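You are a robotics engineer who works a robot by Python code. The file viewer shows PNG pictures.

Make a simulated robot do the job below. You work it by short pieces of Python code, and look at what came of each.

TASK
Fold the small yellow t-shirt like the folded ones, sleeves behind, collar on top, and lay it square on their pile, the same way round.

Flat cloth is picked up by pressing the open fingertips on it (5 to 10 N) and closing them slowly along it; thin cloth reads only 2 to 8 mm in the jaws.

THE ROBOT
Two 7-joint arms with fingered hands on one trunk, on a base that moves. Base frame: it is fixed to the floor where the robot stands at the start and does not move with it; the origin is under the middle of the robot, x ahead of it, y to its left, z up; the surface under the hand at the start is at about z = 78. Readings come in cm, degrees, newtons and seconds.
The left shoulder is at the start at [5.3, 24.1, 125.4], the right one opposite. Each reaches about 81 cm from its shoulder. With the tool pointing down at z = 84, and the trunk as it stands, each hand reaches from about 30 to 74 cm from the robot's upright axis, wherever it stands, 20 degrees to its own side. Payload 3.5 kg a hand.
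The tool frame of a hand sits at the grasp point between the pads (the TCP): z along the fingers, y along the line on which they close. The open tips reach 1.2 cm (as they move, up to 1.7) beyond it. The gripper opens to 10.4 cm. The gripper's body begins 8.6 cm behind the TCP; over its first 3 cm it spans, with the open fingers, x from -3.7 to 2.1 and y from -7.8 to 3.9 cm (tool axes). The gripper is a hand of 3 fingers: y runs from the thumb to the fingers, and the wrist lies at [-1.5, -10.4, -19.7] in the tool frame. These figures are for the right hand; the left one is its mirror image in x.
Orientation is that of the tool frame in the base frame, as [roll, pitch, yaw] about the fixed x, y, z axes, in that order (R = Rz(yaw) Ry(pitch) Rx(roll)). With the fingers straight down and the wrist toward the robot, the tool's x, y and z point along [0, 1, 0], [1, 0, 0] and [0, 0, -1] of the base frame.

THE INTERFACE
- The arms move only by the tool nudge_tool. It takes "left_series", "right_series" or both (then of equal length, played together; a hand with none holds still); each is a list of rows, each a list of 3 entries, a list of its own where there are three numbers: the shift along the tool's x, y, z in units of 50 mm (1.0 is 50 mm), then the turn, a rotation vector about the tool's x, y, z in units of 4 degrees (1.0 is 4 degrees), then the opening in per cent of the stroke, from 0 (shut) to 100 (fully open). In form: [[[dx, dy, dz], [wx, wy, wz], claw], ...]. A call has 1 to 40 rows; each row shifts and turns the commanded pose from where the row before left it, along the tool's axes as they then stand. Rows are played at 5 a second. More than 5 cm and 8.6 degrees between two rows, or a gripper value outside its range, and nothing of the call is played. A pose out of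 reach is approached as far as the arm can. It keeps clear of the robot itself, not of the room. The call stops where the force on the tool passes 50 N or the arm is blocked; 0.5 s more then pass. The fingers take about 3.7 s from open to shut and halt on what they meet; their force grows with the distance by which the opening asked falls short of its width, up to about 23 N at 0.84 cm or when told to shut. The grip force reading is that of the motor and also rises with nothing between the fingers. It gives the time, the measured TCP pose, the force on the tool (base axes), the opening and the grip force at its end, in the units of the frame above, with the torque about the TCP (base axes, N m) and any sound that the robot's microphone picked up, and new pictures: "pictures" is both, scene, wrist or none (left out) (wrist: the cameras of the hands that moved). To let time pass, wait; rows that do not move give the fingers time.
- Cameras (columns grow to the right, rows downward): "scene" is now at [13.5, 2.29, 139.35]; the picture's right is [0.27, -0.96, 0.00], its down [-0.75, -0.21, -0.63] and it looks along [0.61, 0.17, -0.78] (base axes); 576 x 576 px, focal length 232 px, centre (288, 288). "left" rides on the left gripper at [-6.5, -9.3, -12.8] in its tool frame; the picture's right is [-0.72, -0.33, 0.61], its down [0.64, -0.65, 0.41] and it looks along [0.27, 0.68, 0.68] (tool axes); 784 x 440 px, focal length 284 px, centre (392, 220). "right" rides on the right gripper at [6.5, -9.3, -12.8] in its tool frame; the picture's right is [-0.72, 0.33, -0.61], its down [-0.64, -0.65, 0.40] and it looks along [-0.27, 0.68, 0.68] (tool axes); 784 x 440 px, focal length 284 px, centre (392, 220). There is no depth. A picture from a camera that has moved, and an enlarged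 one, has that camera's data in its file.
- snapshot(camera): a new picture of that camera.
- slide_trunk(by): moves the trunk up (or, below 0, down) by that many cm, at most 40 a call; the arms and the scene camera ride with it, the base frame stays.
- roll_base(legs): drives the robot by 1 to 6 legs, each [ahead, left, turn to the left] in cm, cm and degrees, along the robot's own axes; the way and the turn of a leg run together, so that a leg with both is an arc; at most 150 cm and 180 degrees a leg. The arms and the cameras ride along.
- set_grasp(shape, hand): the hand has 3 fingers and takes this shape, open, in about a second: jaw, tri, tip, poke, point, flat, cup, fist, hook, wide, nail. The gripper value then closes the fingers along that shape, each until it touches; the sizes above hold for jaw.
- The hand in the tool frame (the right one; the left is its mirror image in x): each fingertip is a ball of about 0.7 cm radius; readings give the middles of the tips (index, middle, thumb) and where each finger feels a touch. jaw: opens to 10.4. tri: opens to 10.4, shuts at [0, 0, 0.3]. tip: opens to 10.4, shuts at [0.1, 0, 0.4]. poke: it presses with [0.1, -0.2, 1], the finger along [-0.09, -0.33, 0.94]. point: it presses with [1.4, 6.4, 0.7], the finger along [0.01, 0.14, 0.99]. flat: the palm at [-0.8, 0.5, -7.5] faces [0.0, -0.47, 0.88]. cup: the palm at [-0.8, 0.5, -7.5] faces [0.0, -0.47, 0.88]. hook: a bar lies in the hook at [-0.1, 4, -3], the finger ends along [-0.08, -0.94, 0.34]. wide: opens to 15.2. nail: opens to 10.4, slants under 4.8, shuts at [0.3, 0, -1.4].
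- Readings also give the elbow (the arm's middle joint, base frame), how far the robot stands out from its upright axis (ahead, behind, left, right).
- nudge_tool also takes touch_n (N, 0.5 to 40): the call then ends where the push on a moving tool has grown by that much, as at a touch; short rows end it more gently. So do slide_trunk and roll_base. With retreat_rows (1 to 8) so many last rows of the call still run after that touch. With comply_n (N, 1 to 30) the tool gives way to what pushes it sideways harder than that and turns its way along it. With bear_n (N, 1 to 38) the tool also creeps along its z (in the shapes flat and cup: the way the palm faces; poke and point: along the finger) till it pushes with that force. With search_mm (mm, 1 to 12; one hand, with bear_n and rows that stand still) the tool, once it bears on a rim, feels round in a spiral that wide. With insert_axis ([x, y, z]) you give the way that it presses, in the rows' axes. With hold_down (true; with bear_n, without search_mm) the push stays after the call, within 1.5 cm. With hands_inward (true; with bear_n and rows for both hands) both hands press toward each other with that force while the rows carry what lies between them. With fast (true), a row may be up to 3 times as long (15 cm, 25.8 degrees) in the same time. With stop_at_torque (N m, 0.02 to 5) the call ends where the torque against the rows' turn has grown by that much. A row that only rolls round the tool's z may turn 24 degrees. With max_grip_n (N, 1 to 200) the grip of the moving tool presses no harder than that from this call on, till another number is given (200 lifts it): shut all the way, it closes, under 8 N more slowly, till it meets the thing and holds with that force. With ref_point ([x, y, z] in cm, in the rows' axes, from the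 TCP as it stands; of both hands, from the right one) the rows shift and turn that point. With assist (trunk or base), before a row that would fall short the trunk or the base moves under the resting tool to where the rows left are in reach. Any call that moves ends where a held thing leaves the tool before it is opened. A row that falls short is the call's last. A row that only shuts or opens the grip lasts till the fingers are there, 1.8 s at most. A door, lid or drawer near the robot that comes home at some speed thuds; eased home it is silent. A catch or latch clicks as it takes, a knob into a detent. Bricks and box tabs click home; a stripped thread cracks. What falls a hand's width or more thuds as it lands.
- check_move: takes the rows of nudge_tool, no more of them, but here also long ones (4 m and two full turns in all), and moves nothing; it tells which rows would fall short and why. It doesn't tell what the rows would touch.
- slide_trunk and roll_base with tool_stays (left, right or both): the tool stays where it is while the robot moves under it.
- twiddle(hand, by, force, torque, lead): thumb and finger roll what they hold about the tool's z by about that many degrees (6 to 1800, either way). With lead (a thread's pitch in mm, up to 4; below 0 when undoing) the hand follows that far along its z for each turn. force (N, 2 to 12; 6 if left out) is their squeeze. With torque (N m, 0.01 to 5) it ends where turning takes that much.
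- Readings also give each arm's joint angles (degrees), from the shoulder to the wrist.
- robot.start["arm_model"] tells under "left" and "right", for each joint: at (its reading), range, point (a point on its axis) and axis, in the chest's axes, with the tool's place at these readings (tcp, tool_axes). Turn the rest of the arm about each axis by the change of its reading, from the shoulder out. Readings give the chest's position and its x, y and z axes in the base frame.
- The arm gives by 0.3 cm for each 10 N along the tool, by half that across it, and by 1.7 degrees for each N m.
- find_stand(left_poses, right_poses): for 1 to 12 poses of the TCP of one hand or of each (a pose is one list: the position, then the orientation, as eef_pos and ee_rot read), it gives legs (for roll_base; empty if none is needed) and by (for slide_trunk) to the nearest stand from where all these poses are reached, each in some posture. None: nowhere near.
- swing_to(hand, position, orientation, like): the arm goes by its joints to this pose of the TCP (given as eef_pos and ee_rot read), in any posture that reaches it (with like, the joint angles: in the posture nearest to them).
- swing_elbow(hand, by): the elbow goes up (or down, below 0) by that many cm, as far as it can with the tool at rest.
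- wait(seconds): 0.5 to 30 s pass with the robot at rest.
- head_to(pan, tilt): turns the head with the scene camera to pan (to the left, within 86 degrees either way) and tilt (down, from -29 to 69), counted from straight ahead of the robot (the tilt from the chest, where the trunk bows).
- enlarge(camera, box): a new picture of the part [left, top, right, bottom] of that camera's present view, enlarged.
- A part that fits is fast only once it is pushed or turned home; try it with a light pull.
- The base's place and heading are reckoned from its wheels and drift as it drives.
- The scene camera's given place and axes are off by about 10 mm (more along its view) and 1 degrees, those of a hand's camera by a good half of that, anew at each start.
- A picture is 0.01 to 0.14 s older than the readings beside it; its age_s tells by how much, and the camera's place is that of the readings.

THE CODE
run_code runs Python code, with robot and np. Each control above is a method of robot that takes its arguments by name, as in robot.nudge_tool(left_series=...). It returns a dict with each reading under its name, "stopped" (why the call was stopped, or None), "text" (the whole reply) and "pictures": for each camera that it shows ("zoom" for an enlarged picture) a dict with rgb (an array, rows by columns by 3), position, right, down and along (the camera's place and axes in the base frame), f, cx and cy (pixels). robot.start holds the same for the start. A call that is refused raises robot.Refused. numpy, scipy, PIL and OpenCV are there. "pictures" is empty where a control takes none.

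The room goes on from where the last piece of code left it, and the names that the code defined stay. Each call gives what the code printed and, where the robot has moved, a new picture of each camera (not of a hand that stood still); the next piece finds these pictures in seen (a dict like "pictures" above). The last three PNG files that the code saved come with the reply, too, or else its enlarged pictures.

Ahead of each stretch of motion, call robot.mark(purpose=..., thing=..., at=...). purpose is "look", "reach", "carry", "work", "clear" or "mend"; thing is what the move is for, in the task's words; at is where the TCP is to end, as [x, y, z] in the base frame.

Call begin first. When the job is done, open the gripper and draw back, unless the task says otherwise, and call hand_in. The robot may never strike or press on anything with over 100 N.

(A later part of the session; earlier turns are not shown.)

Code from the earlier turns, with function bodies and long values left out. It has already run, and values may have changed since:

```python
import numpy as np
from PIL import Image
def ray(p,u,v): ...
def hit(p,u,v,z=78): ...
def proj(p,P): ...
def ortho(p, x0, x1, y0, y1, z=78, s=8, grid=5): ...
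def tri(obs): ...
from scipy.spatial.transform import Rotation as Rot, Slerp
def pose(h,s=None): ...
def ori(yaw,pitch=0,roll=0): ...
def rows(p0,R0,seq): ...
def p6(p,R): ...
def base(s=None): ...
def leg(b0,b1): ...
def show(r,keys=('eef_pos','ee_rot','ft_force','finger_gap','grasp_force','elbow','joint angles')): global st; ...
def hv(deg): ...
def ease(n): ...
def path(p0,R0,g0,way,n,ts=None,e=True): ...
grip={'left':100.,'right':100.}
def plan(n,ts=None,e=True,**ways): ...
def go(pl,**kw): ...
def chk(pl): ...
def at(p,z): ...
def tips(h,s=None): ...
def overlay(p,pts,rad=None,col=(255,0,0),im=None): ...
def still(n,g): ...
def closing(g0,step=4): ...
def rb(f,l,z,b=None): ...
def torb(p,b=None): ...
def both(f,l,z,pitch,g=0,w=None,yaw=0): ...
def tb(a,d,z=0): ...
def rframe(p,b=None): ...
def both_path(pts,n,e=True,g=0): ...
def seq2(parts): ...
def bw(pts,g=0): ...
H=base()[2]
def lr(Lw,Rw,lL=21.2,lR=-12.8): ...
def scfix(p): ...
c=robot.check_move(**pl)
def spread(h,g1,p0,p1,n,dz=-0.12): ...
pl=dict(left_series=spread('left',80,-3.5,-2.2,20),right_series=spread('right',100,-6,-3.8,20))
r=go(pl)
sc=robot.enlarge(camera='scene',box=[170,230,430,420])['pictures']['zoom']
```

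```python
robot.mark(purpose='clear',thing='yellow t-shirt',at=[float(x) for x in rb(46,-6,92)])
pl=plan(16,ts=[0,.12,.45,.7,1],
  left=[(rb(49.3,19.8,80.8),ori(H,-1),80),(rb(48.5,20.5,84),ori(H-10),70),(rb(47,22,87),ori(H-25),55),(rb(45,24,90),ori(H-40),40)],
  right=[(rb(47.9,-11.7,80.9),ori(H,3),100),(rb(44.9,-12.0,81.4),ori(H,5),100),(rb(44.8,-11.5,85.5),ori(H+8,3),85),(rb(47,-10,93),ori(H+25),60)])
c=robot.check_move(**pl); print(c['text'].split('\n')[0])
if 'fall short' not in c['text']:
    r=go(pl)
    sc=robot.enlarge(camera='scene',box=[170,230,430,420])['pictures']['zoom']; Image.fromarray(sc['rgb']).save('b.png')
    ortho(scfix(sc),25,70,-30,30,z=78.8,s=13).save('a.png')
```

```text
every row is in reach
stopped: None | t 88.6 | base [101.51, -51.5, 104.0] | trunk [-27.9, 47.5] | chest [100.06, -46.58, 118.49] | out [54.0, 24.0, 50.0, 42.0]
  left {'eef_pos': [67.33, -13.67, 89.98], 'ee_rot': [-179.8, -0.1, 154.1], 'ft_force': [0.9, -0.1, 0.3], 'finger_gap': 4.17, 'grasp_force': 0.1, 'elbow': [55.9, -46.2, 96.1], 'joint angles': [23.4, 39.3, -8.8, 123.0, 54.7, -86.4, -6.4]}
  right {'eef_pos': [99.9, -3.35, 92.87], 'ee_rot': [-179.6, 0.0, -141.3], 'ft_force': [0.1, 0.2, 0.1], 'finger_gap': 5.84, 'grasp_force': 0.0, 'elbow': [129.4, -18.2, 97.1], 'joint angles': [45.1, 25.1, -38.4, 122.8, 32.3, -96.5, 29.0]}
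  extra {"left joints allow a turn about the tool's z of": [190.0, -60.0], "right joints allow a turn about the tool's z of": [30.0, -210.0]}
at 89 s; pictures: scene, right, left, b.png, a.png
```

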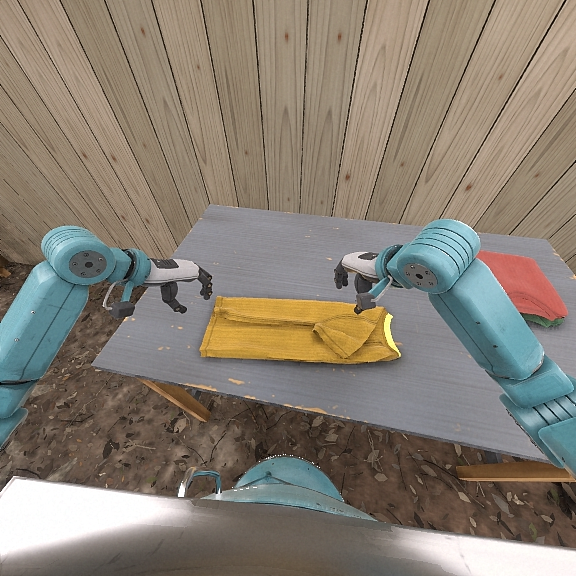

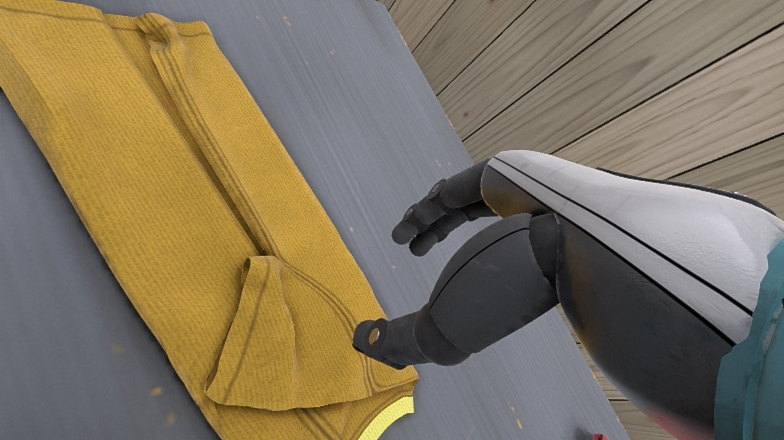

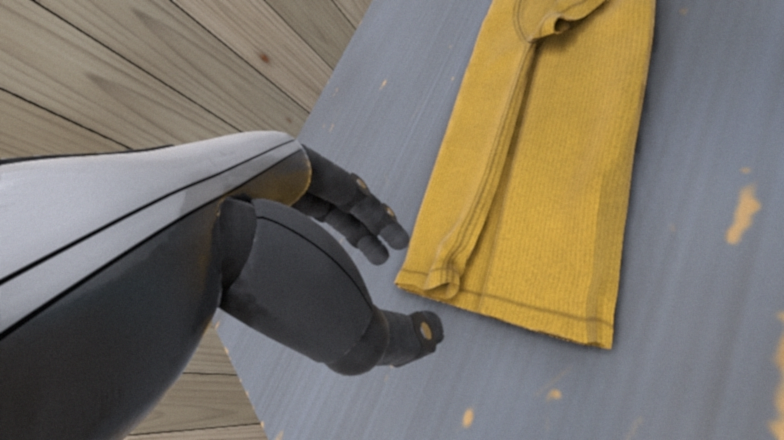

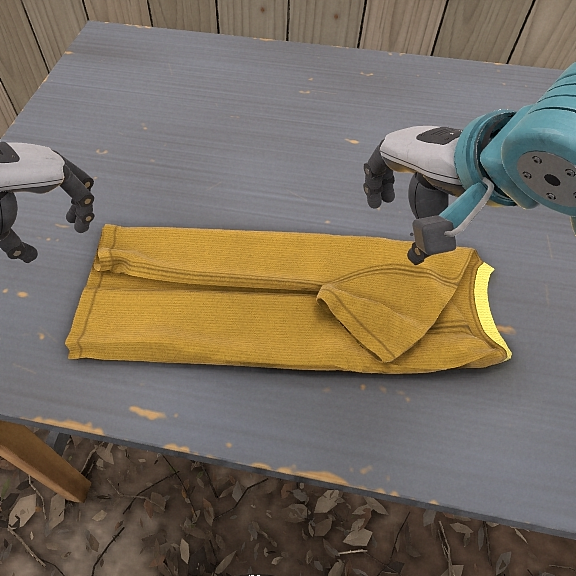

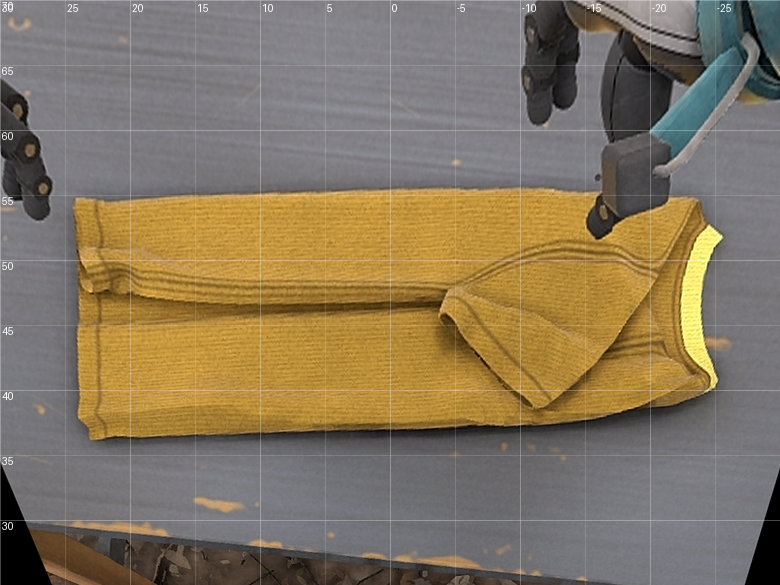

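```python
arc=[(0,0),(4.5,7.5),(11,14),(21,17.5),(31,14.5),(38,8),(42.5,2.5)]
def test3(fL,fR,yL,yR):
    Lw=[(rb(fL,21.3,86),ori(H+yL),30)]+[(rb(fL,21.3-d,79.6+h),ori(H+yL),30) for d,h in arc]
    Rw=[(rb(fR,21.3,86),ori(H+yR),30)]+[(rb(fR,21.3-d,79.6+h),ori(H+yR),30) for d,h in arc]
    c=robot.check_move(left_series=rows(*pose('left'),Lw),right_series=rows(*pose('right'),Rw))
    print((fL,fR,yL,yR),[l for l in c['text'].split('\n') if 'fingertips' not in l])
for a in [(39.7,51.7,-90,90),(51.7,39.7,-90,90),(39.7,51.7,-80,80),(51.7,39.7,-80,80),(39.7,51.7,-90,70),(51.7,39.7,-70,90)]: test3(*a)
```

```text
(39.7, 51.7, -90, 90) ['right hand would fall short: row 1, 2, 3 (row 1: joint 2 at its end (1 is at the shoulder); short by 1.1 cm and 2.0 degrees; another posture of the arm reaches the last pose; with assist the robot looks for a place from which the rows are in reach)']
(51.7, 39.7, -90, 90) ['left hand would fall short: row 8 (row 8: joint 2 at its end (1 is at the shoulder); short by 3.3 cm and 0.0 degrees; the last pose is in reach with the trunk moved by -15.0 cm; with assist the robot looks for a place from which the rows are in reach)']
(39.7, 51.7, -80, 80) ['right hand would fall short: row 2 (row 2: joint 2 at its end (1 is at the shoulder); short by 5.2 cm and 0.0 degrees; another posture of the arm reaches the last pose; with assist the robot looks for a place from which the rows are in reach)']
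(51.7, 39.7, -80, 80) ['left hand would fall short: row 8 (row 8: joint 2 at its end (1 is at the shoulder); short by 1.1 cm and 0.0 degrees; the last pose is in reach with the trunk moved by -15.0 cm; with assist the robot looks for a place from which the rows are in reach)']
(39.7, 51.7, -90, 70) ['right hand would fall short: row 2 (row 2: joint 2 at its end (1 is at the shoulder); short by 1.0 cm and 0.0 degrees; another posture of the arm reaches the last pose; with assist the robot looks for a place from which the rows are in reach)']
(51.7, 39.7, -70, 90) ['every row is in reach']
at 89 s; pictures: scene
```

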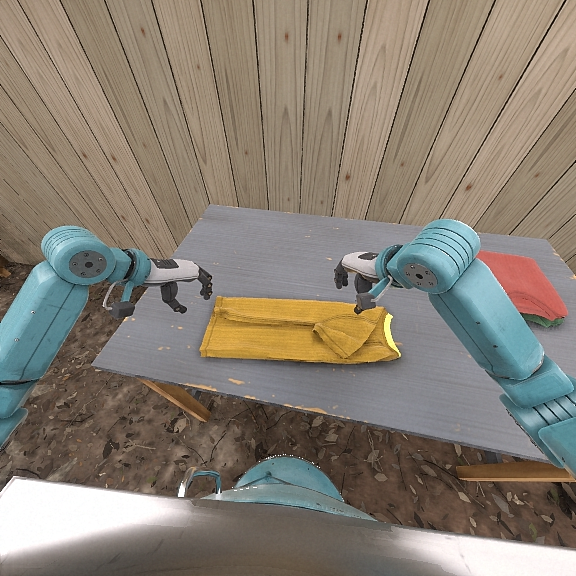

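```python
def test3b(fL,fR,yL,pEnd,pR=0):
    n=len(arc)
    Lw=[(rb(fL,21.3,86),ori(H-88),30)]+[(rb(fL+.7*i/(n-1),21.3-d,79.6+h),ori(H-88+(yL+88)*i/(n-1),pEnd*i/(n-1)),30) for i,(d,h) in enumerate(arc)]
    Rw=[(rb(fR,21.3,86),ori(H+90),30)]+[(rb(fR+.7*i/(n-1),21.3-d,79.6+h),ori(H+90,pR*i/(n-1)),30) for i,(d,h) in enumerate(arc)]
    c=robot.check_move(left_series=rows(*pose('left'),Lw),right_series=rows(*pose('right'),Rw))
    print((fL,fR,yL,pEnd,pR),[l for l in c['text'].split('\n') if 'fingertips' not in l])
for a in [(51.8,39.0,-85,12,20),(51.8,39.0,-80,10,20),(51.8,39.0,-75,5,20),(51.8,39.0,-70,0,25),(51.8,39.0,-65,0,30),(51.8,39.0,-60,-10,30)]: test3b(*a)
pL=robot.snapshot(camera='left')['pictures']['left']; pR=robot.snapshot(camera='right')['pictures']['right']
ortho(rframe(pL),32,60,5,30,z=78.8,s=24,grid=2).save('a.png')
ortho(rframe(pR),32,60,-30,28,z=78.8,s=15,grid=2).save('b.png')
```

```text
(51.8, 39.0, -85, 12, 20) ['every row is in reach']
(51.8, 39.0, -80, 10, 20) ['every row is in reach']
(51.8, 39.0, -75, 5, 20) ['every row is in reach']
(51.8, 39.0, -70, 0, 25) ['every row is in reach']
(51.8, 39.0, -65, 0, 30) ['every row is in reach']
(51.8, 39.0, -60, -10, 30) ['left hand would fall short: row 8 (row 8: joint 2 at its end (1 is at the shoulder); short by 3.7 cm and 2.0 degrees; the last pose is in reach with the trunk moved by -15.0 cm; with assist the robot looks for a place from which the rows are in reach)']
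at 89 s; pictures: scene, a.png, b.png
```

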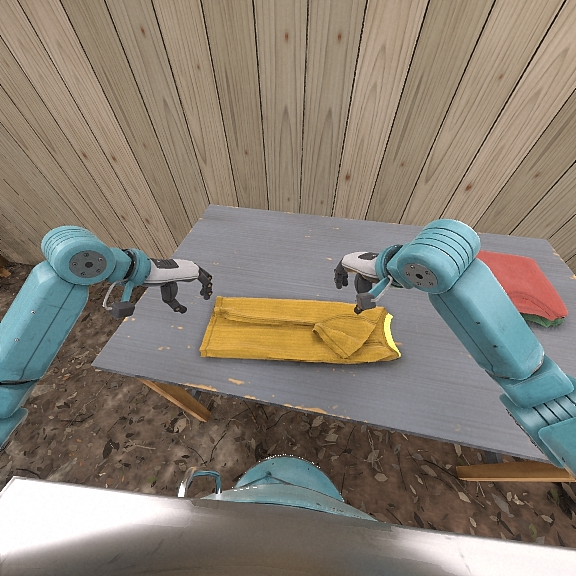

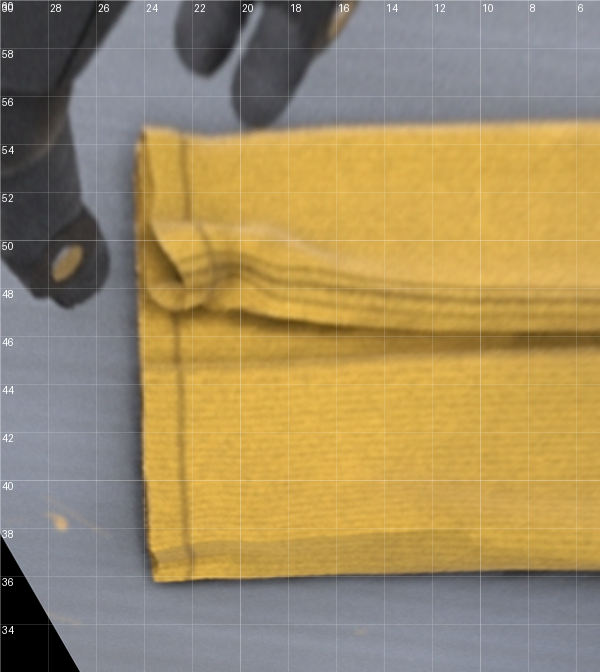

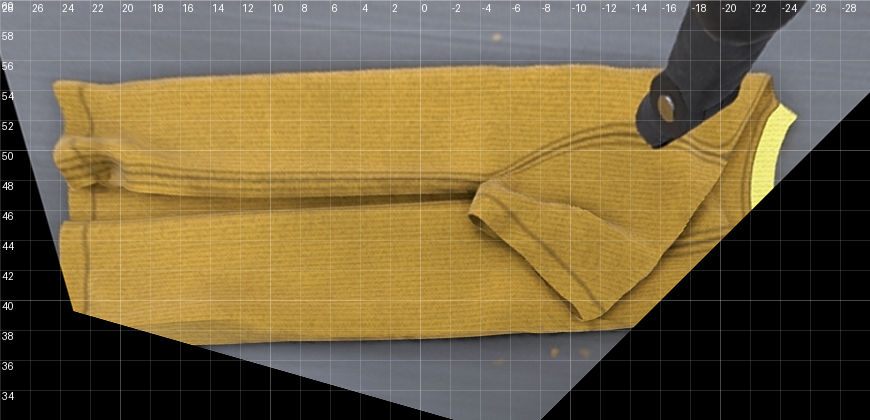

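```python
robot.mark(purpose='reach',thing='yellow t-shirt: hem corners',at=[float(x) for x in rb(38.9,21.1,79.6)])
n=20
sL=path(*pose('left'),grip['left'],[(rb(51.5,22.0,86.5),ori(H-82),33),(rb(52.0,21.3,83.0),ori(H-88),32),(rb(52.0,21.3,81.2),ori(H-88),32)],n,ts=[0,.5,.85,1])
sR=path(*pose('right'),grip['right'],[(rb(41,7,89.5),ori(H+66),42),(rb(38.9,19.8,84.5),ori(H+88),32),(rb(38.8,21.0,81.2),ori(H+90),32)],n,ts=[0,.5,.86,1])
pl=dict(left_series=rows(*pose('left'),sL),right_series=rows(*pose('right'),sR))
c=robot.check_move(**pl); print(c['text'].split('\n')[0])
if 'fall short' not in c['text']:
    r=go(pl)
    if r['stopped'] is None:
        r=go(dict(left_series=still(8,32),right_series=still(8,32)),bear_n=7); print(r['left_fingertips'],r['right_fingertips'],torb(pose('left')[0]),torb(pose('right')[0]))
    Image.fromarray(robot.enlarge(camera='scene',box=[150,250,300,400])['pictures']['zoom']['rgb']).save('a.png')
```

```text
every row is in reach
stopped: None | t 93.2 | base [101.51, -51.5, 104.0] | trunk [-27.9, 47.5] | chest [100.06, -46.6, 118.52] | out [58.0, 24.0, 44.0, 30.0]
  left {'eef_pos': [68.31, -6.18, 81.18], 'ee_rot': [179.8, -0.2, 106.0], 'ft_force': [0.9, 0.3, -0.1], 'finger_gap': 3.36, 'grasp_force': 0.1, 'elbow': [59.0, -35.5, 98.2], 'joint angles': [45.6, 28.4, -26.6, 74.7, 73.5, -87.7, -70.4]}
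  right {'eef_pos': [71.72, -19.05, 81.41], 'ee_rot': [179.8, 0.0, -76.0], 'ft_force': [-0.3, 0.5, -0.4], 'finger_gap': 3.36, 'grasp_force': 0.0, 'elbow': [109.4, -16.8, 102.6], 'joint angles': [65.4, -9.6, -82.7, 70.1, 64.7, -54.1, -15.8]}
  extra {"left joints allow a turn about the tool's z of": [100.0, -70.0], "right joints allow a turn about the tool's z of": [70.0, -30.0]}
stopped: None | t 95.3 | base [101.51, -51.5, 104.0] | trunk [-27.9, 47.5] | chest [100.12, -46.66, 118.52] | out [58.0, 24.0, 44.0, 30.0]
  left {'eef_pos': [68.35, -6.17, 79.57], 'ee_rot': [179.7, -0.4, 106.0], 'ft_force': [1.4, -0.1, 6.4], 'finger_gap': 3.22, 'grasp_force': 4.0, 'elbow': [59.4, -35.6, 97.8], 'joint angles': [44.9, 27.7, -26.9, 72.3, 73.1, -86.0, -72.7]}
  right {'eef_pos': [71.64, -19.09, 79.59], 'ee_rot': [179.5, 0.1, -76.1], 'ft_force': [1.1, 0.5, 7.3], 'finger_gap': 3.39, 'grasp_force': 0.0, 'elbow': [109.3, -17.4, 101.9], 'joint angles': [63.5, -10.3, -83.2, 67.2, 64.4, -51.9, -18.1]}
  extra {'left_mean force': [0.53, -0.24, 2.49], 'right_mean force': [0.15, 0.57, 2.26], "left joints allow a turn about the tool's z of": [70.0, -70.0], "right joints allow a turn about the tool's z of": [70.0, -30.0]}
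[[-0.61, 2.25, 0.49], [1.05, 2.36, 0.44], [0.0, -2.26, 0.28]] [[0.58, 2.33, 0.41], [-1.03, 2.33, 0.42], [0.04, -2.55, 0.28]] [52.00563533 21.20868676 79.57      ] [38.67349151 21.14204471 79.59      ]
at 95 s; pictures: scene, right, left, a.png
```

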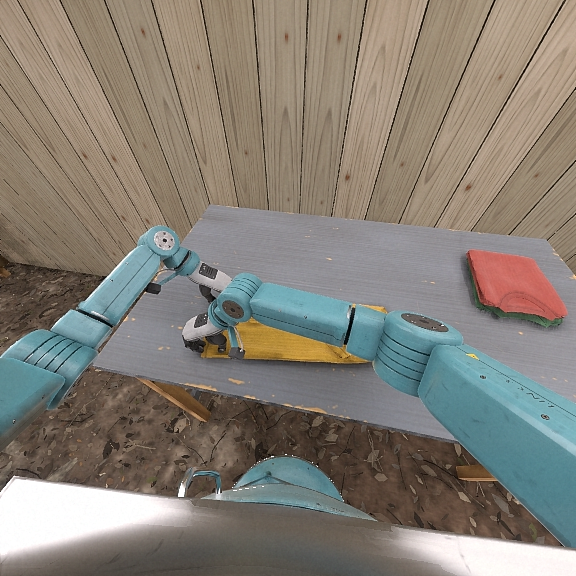

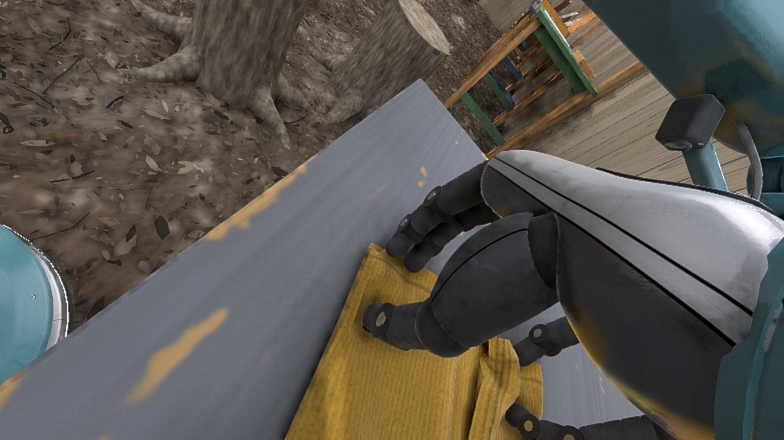

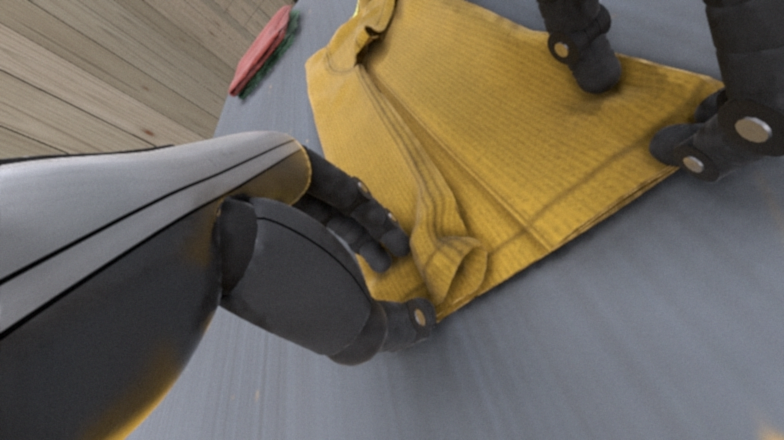

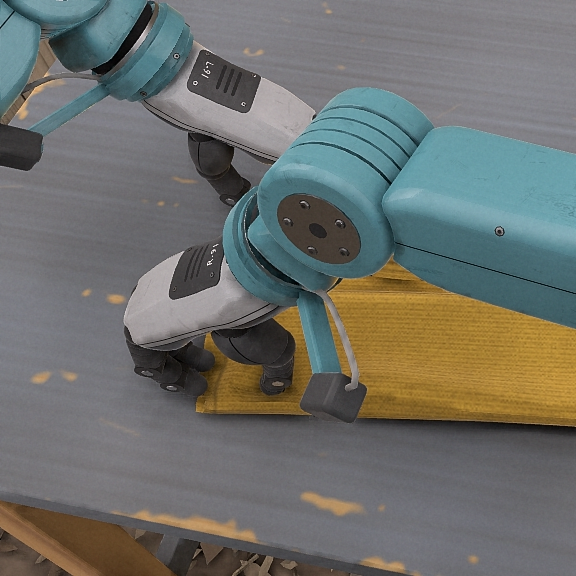

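```python
r=go(dict(left_series=closing(32),right_series=closing(32)),bear_n=7,max_grip_n=13); print(r['left_fingertips'],r['right_fingertips'])
Image.fromarray(robot.enlarge(camera='left',box=[330,60,784,380])['pictures']['zoom']['rgb']).save('a.png')
Image.fromarray(robot.enlarge(camera='right',box=[280,200,600,440])['pictures']['zoom']['rgb']).save('b.png')
```

```text
stopped: None | t 98.8 | base [101.51, -51.5, 104.0] | trunk [-27.9, 47.5] | chest [100.12, -46.65, 118.52] | out [58.0, 24.0, 44.0, 30.0]
  left {'eef_pos': [68.44, -6.13, 79.49], 'ee_rot': [179.5, -0.4, 106.0], 'ft_force': [2.2, 1.3, 6.3], 'finger_gap': 1.01, 'grasp_force': 13.1, 'elbow': [59.4, -35.6, 97.8], 'joint angles': [44.9, 27.6, -26.9, 72.2, 73.2, -85.8, -72.8]}
  right {'eef_pos': [71.61, -19.14, 79.46], 'ee_rot': [179.3, 0.1, -76.0], 'ft_force': [-0.7, 0.3, 7.3], 'finger_gap': 1.33, 'grasp_force': 13.4, 'elbow': [109.3, -17.5, 101.8], 'joint angles': [63.3, -10.2, -83.2, 67.2, 64.3, -51.7, -18.3]}
  extra {'left_mean force': [1.6, 0.1, 6.76], 'right_mean force': [-0.59, 0.45, 6.23], "left joints allow a turn about the tool's z of": [70.0, -70.0], "right joints allow a turn about the tool's z of": [70.0, -30.0]}
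[[-0.57, 1.15, 0.27], [1.04, 1.15, 0.29], [-0.09, -0.75, 0.05]] [[0.56, 1.2, 0.26], [-1.04, 1.21, 0.16], [0.1, -0.61, -0.03]]
at 99 s; pictures: scene, right, left, a.png, b.png
```

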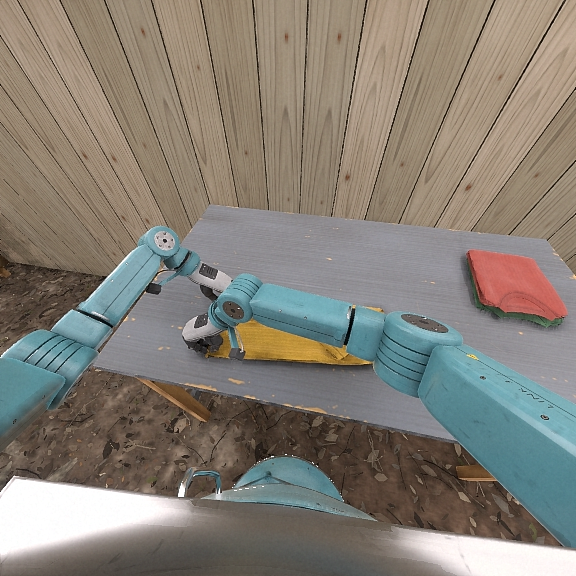

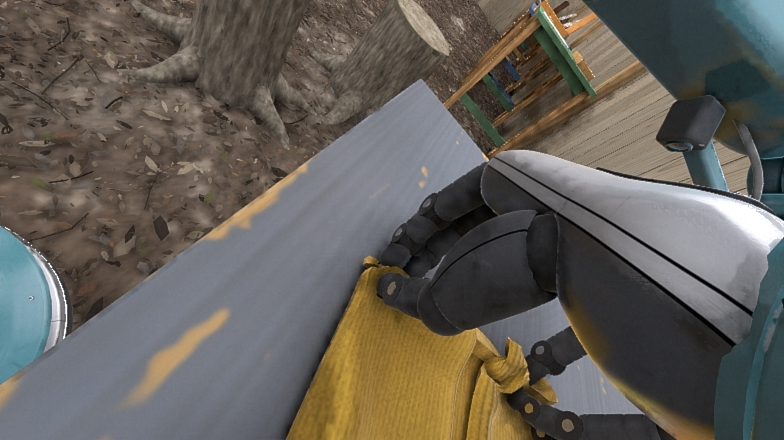

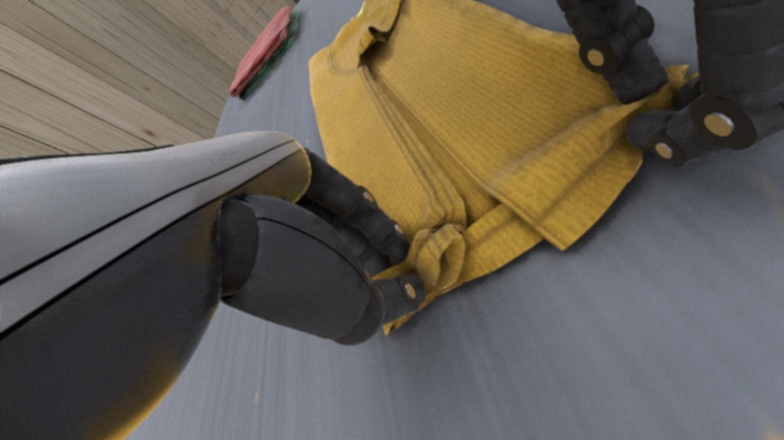

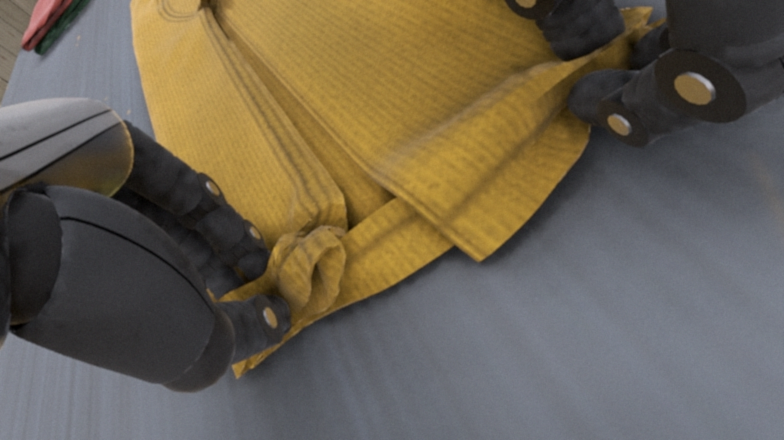

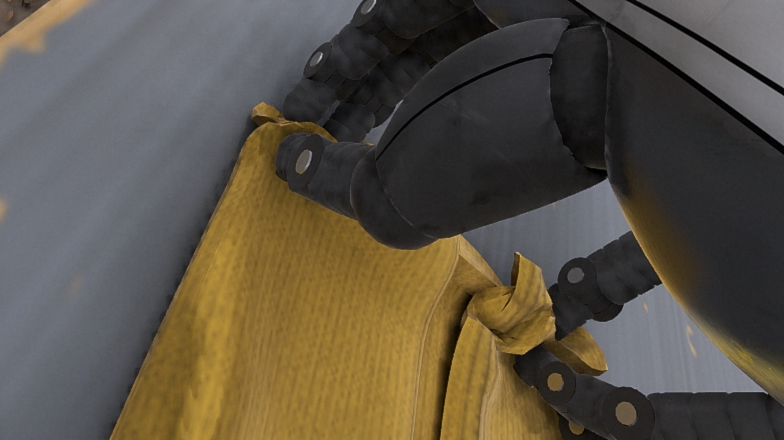

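```python
robot.mark(purpose='work',thing='yellow t-shirt: fold the hem up to the collar',at=[float(x) for x in rb(39.4,-20,81.5)])
def w3(pts):
    L=[];R=[]
    for d,h in pts:
        t=d/42
        L.append((rb(52.0+0.8*t,21.2-d,79.8+h),ori(H-88+10*t,7*t),0)); R.append((rb(38.7+0.8*t,21.2-d,79.8+h),ori(H+90,20*t),0))
    return dict(left=L,right=R)
pl=plan(20,**w3([(1,2.8),(4.5,8),(11,14.2),(20,17.5)]))
c=robot.check_move(**pl); print(c['text'].split('\n')[0])
if 'fall short' not in c['text']:
    r=go(pl)
    sc=robot.enlarge(camera='scene',box=[170,180,430,420])['pictures']['zoom']; Image.fromarray(sc['rgb']).save('a.png')
```

```text
every row is in reach
stopped: None | t 103.3 | base [101.5, -51.5, 104.0] | trunk [-27.9, 47.5] | chest [100.04, -46.6, 118.58] | out [58.0, 24.0, 36.0, 45.0]
  left {'eef_pos': [87.58, -0.91, 96.76], 'ee_rot': [176.9, 0.5, 110.8], 'ft_force': [0.4, 0.1, -0.6], 'finger_gap': 0.73, 'grasp_force': 12.8, 'elbow': [65.8, -26.2, 103.4], 'joint angles': [64.1, 11.7, -38.7, 83.9, 69.6, -88.4, -33.1]}
  right {'eef_pos': [90.82, -13.75, 97.0], 'ee_rot': [171.1, -0.1, -75.9], 'ft_force': [-0.8, 0.9, -0.4], 'finger_gap': 0.8, 'grasp_force': 13.1, 'elbow': [130.7, -11.2, 109.2], 'joint angles': [76.5, 33.1, -71.3, 115.3, 86.7, -58.5, -14.6]}
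  extra {"left joints allow a turn about the tool's z of": [70.0, -80.0], "right joints allow a turn about the tool's z of": [160.0, -170.0]}
at 103 s; pictures: scene, right, left, a.png
```

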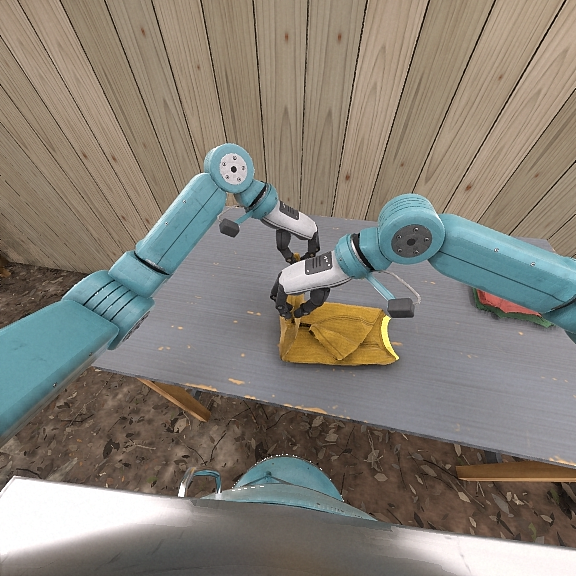

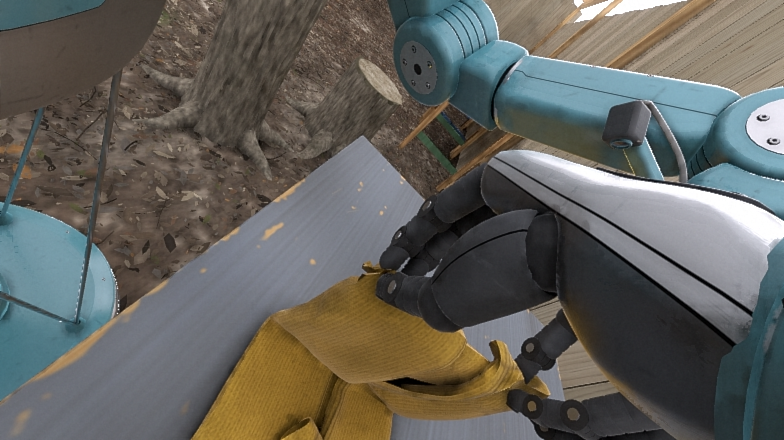

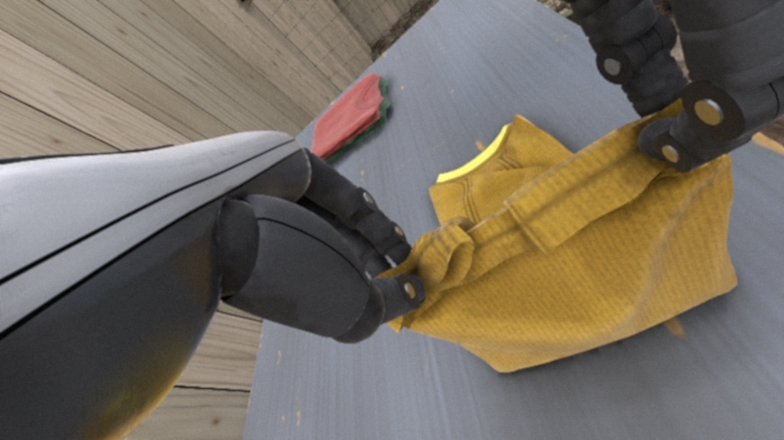

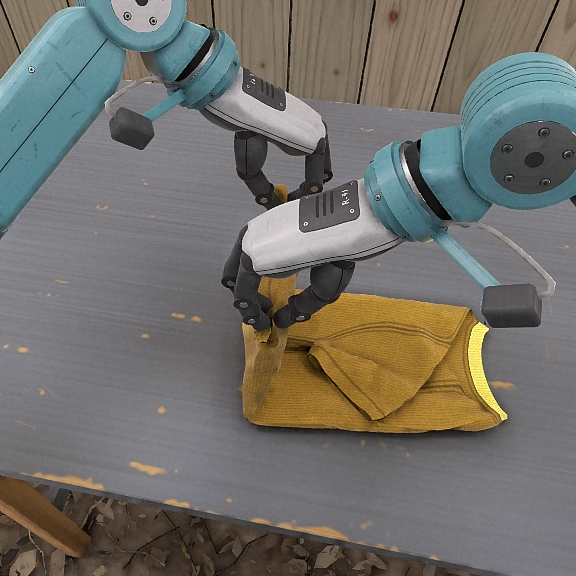

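```python
q=scfix(sc)
ct=[hit(q,488,328,78.6),hit(q,508,418,78.6)]; print('collar tips',[c.round(1) for c in ct],'shoulder far',hit(q,473,307,79).round(1))
lc=(ct[0][1]+ct[1][1])/2; D=21.2-(lc+6.5); print(lc,D)
ortho(q,25,70,-30,30,z=78.8,s=13).save('c.png')
# commanded height now is 96.9
pl=plan(20,**w3([(D-11,14.6),(D-5,9),(D-1.2,4.2),(D,1.9)]))
c=robot.check_move(**pl); print(c['text'].split('\n')[0])
if 'fall short' not in c['text'] and 37<D<41:
    r=go(pl); print(torb(pose('left')[0]),torb(pose('right')[0]))
    sc=robot.enlarge(camera='scene',box=[250,260,430,400])['pictures']['zoom']; Image.fromarray(sc['rgb']).save('a.png')
    ortho(scfix(sc),25,70,-35,15,z=79.5,s=14).save('b.png')
```

```text
collar tips [array([ 51.4, -24.8,  78.6]), array([ 39.8, -24.6,  78.6])] shoulder far [ 54.1 -23.3  79. ]
-24.721236887668034 39.42123688766803
every row is in reach
stopped: None | t 108.2 | base [101.51, -51.5, 104.0] | trunk [-27.9, 47.5] | chest [100.04, -46.61, 118.51] | out [58.0, 24.0, 30.0, 56.0]
  left {'eef_pos': [106.41, 4.07, 81.72], 'ee_rot': [173.6, -0.1, 115.4], 'ft_force': [0.4, 0.1, 0.2], 'finger_gap': 0.73, 'grasp_force': 13.0, 'elbow': [79.3, -22.8, 106.0], 'joint angles': [72.1, -13.1, -78.8, 39.5, 86.4, -43.4, -38.8]}
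  right {'eef_pos': [109.63, -8.84, 81.67], 'ee_rot': [161.1, -0.2, -75.8], 'ft_force': [-0.7, 1.2, 0.0], 'finger_gap': 0.8, 'grasp_force': 12.8, 'elbow': [144.3, -22.0, 104.9], 'joint angles': [44.4, 59.5, -60.7, 100.4, 119.0, -51.9, -80.4]}
  extra {"left joints allow a turn about the tool's z of": [0.0, 0.0], "right joints allow a turn about the tool's z of": [30.0, -140.0]}
[ 52.73391622 -18.1980488   81.72      ] [ 39.42840989 -18.19918936  81.67      ]
at 108 s; pictures: scene, right, left, c.png, a.png, b.png
```

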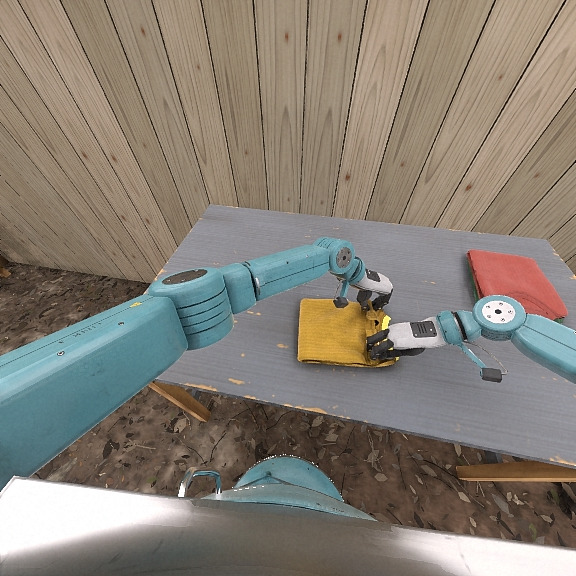

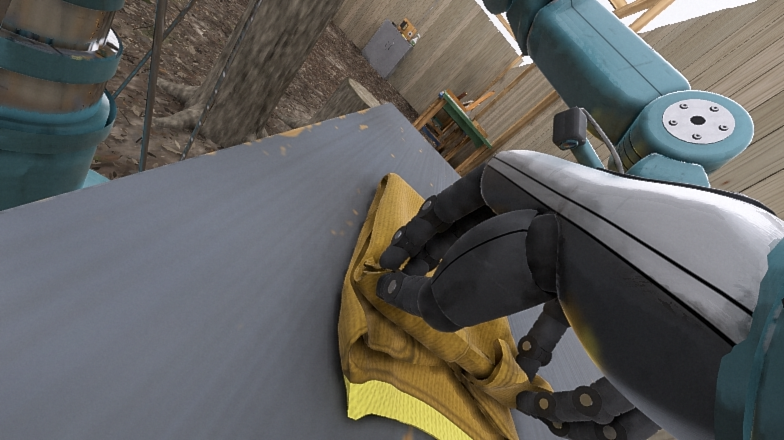

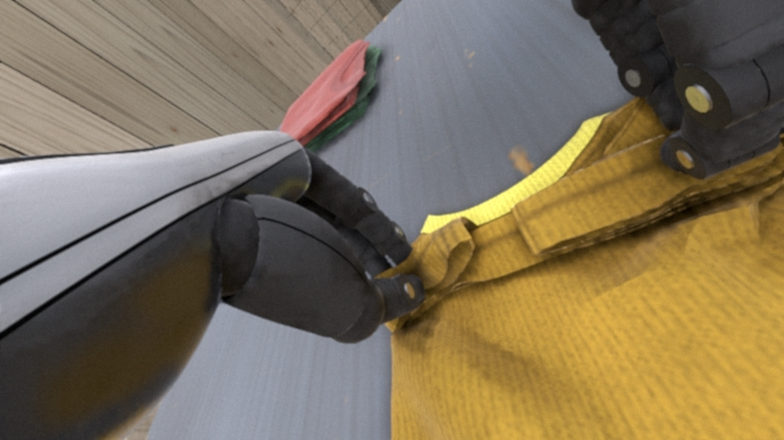

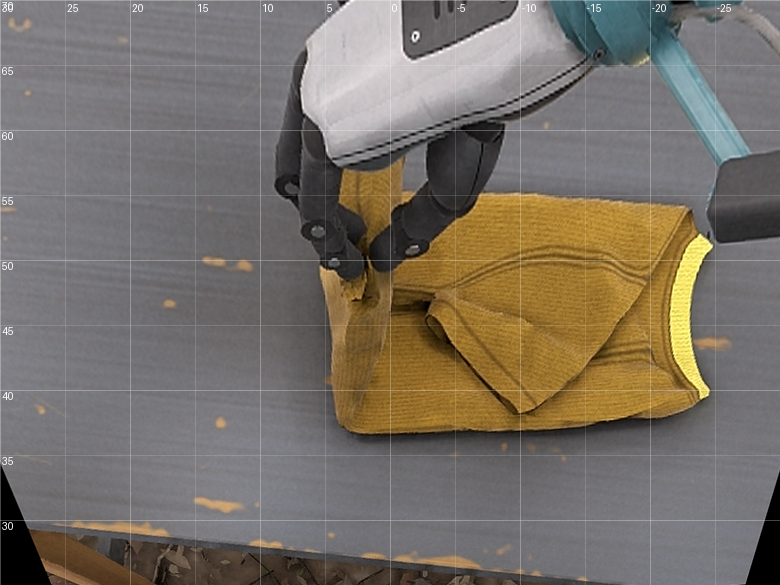

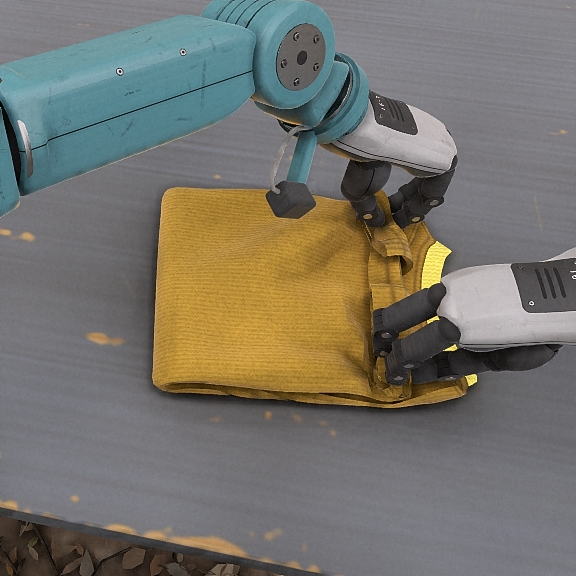

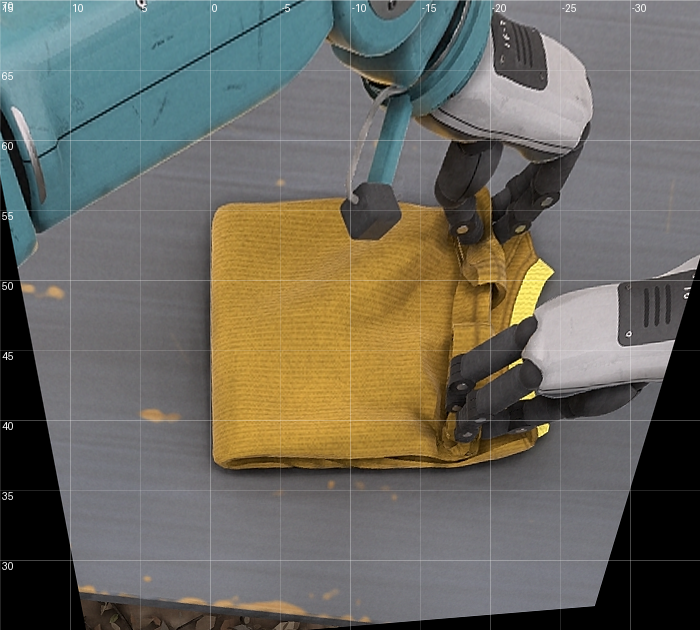

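```python
robot.mark(purpose='clear',thing='yellow t-shirt',at=[float(x) for x in rb(39.5,-17,86)])
def lr3(Lw,Rw): return dict(left=[(rb(f,l,z),ori(H+y,p),g) for f,l,z,y,p,g in Lw],right=[(rb(f,l,z),ori(H+y,p),g) for f,l,z,y,p,g in Rw])
pl=seq2([(1,lr3([(52.7,-18.3,81.6,-78.6,7,18)],[(39.45,-18.3,81.6,90,18,18)])),
         (4,lr3([(52.7,-19.0,81.6,-78.6,9,38)],[(39.45,-19.0,81.7,90,12,38)])),
         (7,lr3([(52.5,-19.6,83.2,-79,11,38),(52.3,-17.5,86,-80,7,30)],[(39.45,-19.6,83.2,90,8,38),(39.6,-17.5,86,90,4,30)]))])
c=robot.check_move(**pl); print(c['text'].split('\n')[0])
if 'fall short' not in c['text']:
    r=go(pl)
    sc=robot.enlarge(camera='scene',box=[280,270,420,390])['pictures']['zoom']; Image.fromarray(sc['rgb']).save('a.png')
    zL=robot.enlarge(camera='left',box=[340,120,700,440])['pictures']['zoom']; Image.fromarray(zL['rgb']).save('b.png')
    zR=robot.enlarge(camera='right',box=[300,170,660,440])['pictures']['zoom']; Image.fromarray(zR['rgb']).save('c.png')
```

```text
every row is in reach
stopped: None | t 111.1 | base [101.51, -51.5, 104.0] | trunk [-27.9, 47.5] | chest [100.07, -46.61, 118.57] | out [58.0, 24.0, 30.0, 56.0]
  left {'eef_pos': [105.83, 3.5, 85.98], 'ee_rot': [173.0, -0.1, 114.0], 'ft_force': [0.6, 0.1, -0.5], 'finger_gap': 3.11, 'grasp_force': 0.0, 'elbow': [76.0, -21.7, 108.6], 'joint angles': [78.9, -7.1, -86.0, 51.3, 92.2, -42.8, -31.3]}
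  right {'eef_pos': [108.92, -8.85, 85.97], 'ee_rot': [175.8, -0.1, -76.4], 'ft_force': [-0.2, 0.6, -0.8], 'finger_gap': 3.18, 'grasp_force': 0.0, 'elbow': [143.6, -19.5, 107.6], 'joint angles': [57.2, 59.4, -65.4, 112.5, 98.0, -57.2, -50.7]}
  extra {"left joints allow a turn about the tool's z of": [20.0, -10.0], "right joints allow a turn about the tool's z of": [120.0, -150.0]}
at 111 s; pictures: scene, right, left, a.png, b.png, c.png
```

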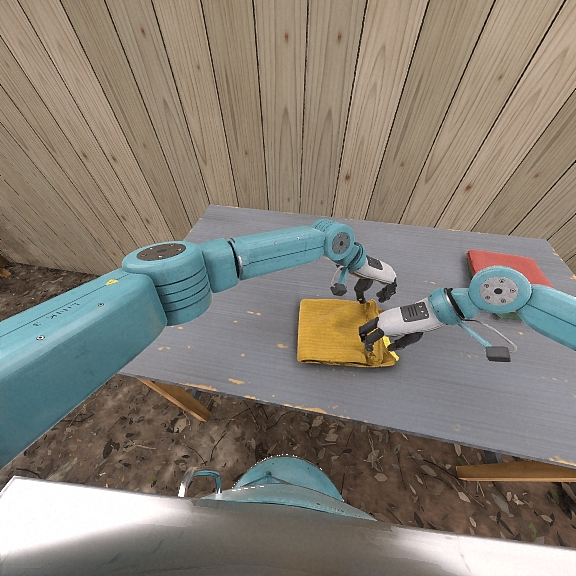

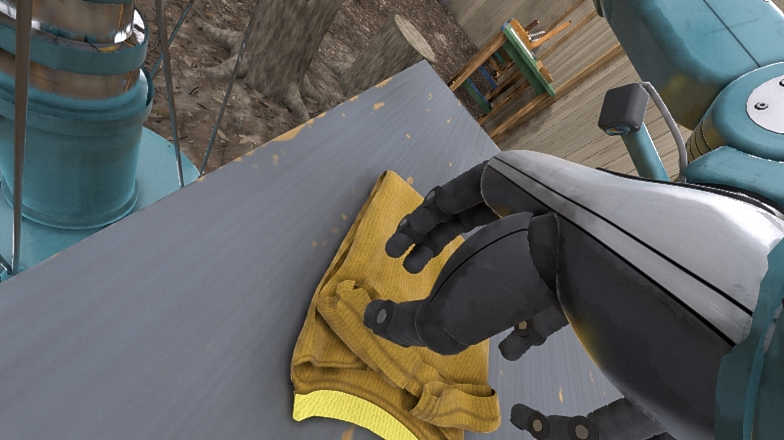

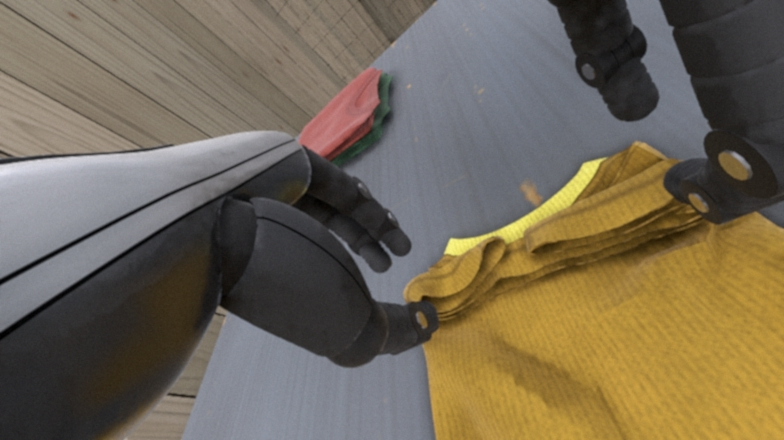

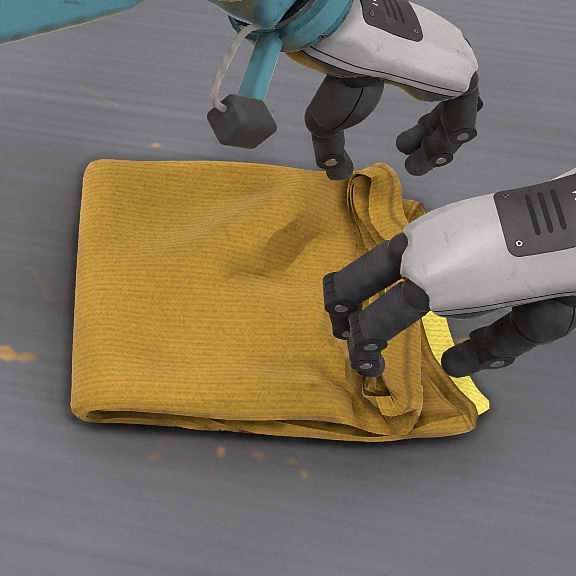

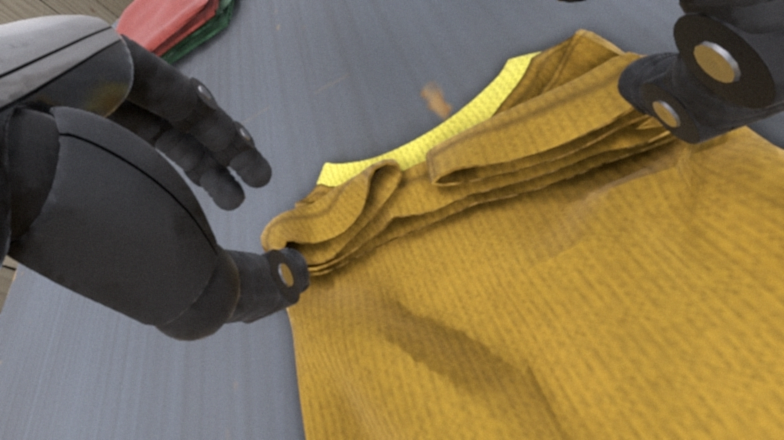

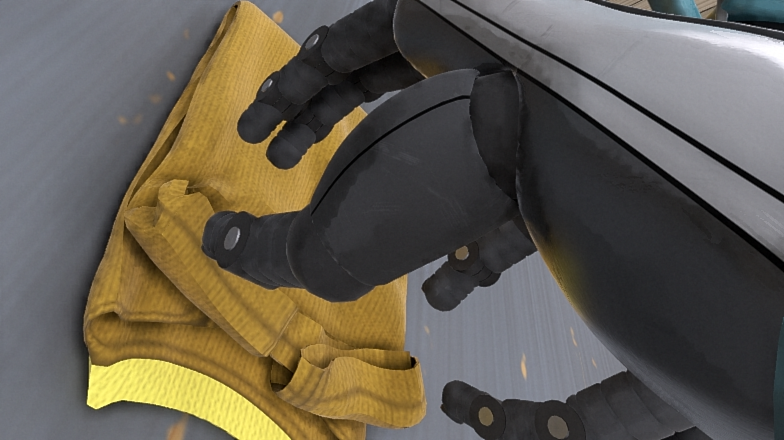

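```python
robot.mark(purpose='mend',thing='yellow t-shirt: stroke the hem flat',at=[float(x) for x in rb(39.9,-14.2,80.3)])
pl=plan(8,ts=[0,.55,1],**lr3([(51.6,-14.4,84.3,-82,6,8),(51.4,-14.2,81.6,-82,5,4)],[(39.9,-14.4,84.3,90,-3,8),(40.0,-14.2,81.6,90,-5,4)]))
# test also the end of the stroke
t={k:v+rows(p,R,[(p2,R2,80)]) for (k,v),(p,R,p2,R2) in zip(pl.items(),[(rb(51.4,-14.2,81.6),ori(H-82,5),rb(52.0,-18.4,80.3),ori(H-82,3)),(rb(40,-14.2,81.6),ori(H+90,-5),rb(40,-18.4,80.3),ori(H+90,-3))])}
c=robot.check_move(**t); print(c['text'].split('\n')[0])
if 'fall short' not in c['text']:
    r=go(pl)
    r=go(dict(left_series=still(8,4),right_series=still(8,4)),bear_n=4); print(r['left_fingertips'],r['right_fingertips'],torb(pose('left')[0]),torb(pose('right')[0]))
    Image.fromarray(robot.enlarge(camera='scene',box=[280,270,420,390])['pictures']['zoom']['rgb']).save('a.png')
```

```text
every row is in reach
stopped: None | t 113.2 | base [101.51, -51.5, 104.0] | trunk [-27.9, 47.5] | chest [100.06, -46.59, 118.54] | out [57.0, 24.0, 30.0, 52.0]
  left {'eef_pos': [102.9, 1.84, 81.64], 'ee_rot': [174.7, -0.1, 111.8], 'ft_force': [0.7, 0.6, 0.0], 'finger_gap': 0.53, 'grasp_force': 5.0, 'elbow': [73.9, -22.6, 106.3], 'joint angles': [74.4, -2.7, -86.4, 54.1, 91.3, -42.6, -36.0]}
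  right {'eef_pos': [105.64, -9.22, 81.6], 'ee_rot': [-174.8, 0.0, -75.8], 'ft_force': [0.0, -0.1, -0.5], 'finger_gap': 0.73, 'grasp_force': 7.5, 'elbow': [139.1, -16.8, 105.5], 'joint angles': [60.4, 49.0, -73.4, 109.7, 82.1, -59.7, -38.3]}
  extra {"left joints allow a turn about the tool's z of": [20.0, -10.0], "right joints allow a turn about the tool's z of": [110.0, -80.0]}
stopped: None | t 115.4 | base [101.51, -51.5, 104.0] | trunk [-27.9, 47.5] | chest [100.04, -46.62, 118.54] | out [57.0, 24.0, 30.0, 52.0]
  left {'eef_pos': [102.98, 1.88, 80.35], 'ee_rot': [174.7, -0.1, 111.8], 'ft_force': [0.4, 0.4, 1.6], 'finger_gap': 0.38, 'grasp_force': 0.8, 'elbow': [74.6, -22.9, 105.6], 'joint angles': [72.8, -3.9, -85.9, 51.2, 91.7, -42.1, -38.7]}
  right {'eef_pos': [105.7, -9.18, 80.23], 'ee_rot': [-174.9, 0.1, -75.8], 'ft_force': [-0.3, 0.2, 1.3], 'finger_gap': 0.49, 'grasp_force': 1.6, 'elbow': [139.0, -17.0, 104.9], 'joint angles': [59.0, 48.5, -73.9, 108.1, 81.4, -58.4, -39.7]}
  extra {'left_mean force': [0.57, 0.55, 0.41], 'right_mean force': [-0.01, 0.15, 0.1], "left joints allow a turn about the tool's z of": [20.0, -10.0], "right joints allow a turn about the tool's z of": [120.0, -80.0]}
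[[-0.57, 0.95, 0.35], [1.04, 0.87, 0.36], [-0.09, -0.83, 0.21]] [[0.58, 0.66, 0.31], [-1.08, 0.76, 0.43], [0.01, -0.81, 0.22]] [ 51.43876068 -14.3401255   80.35      ] [ 40.04926239 -14.30367371  80.23      ]
at 116 s; pictures: scene, right, left, a.png
```

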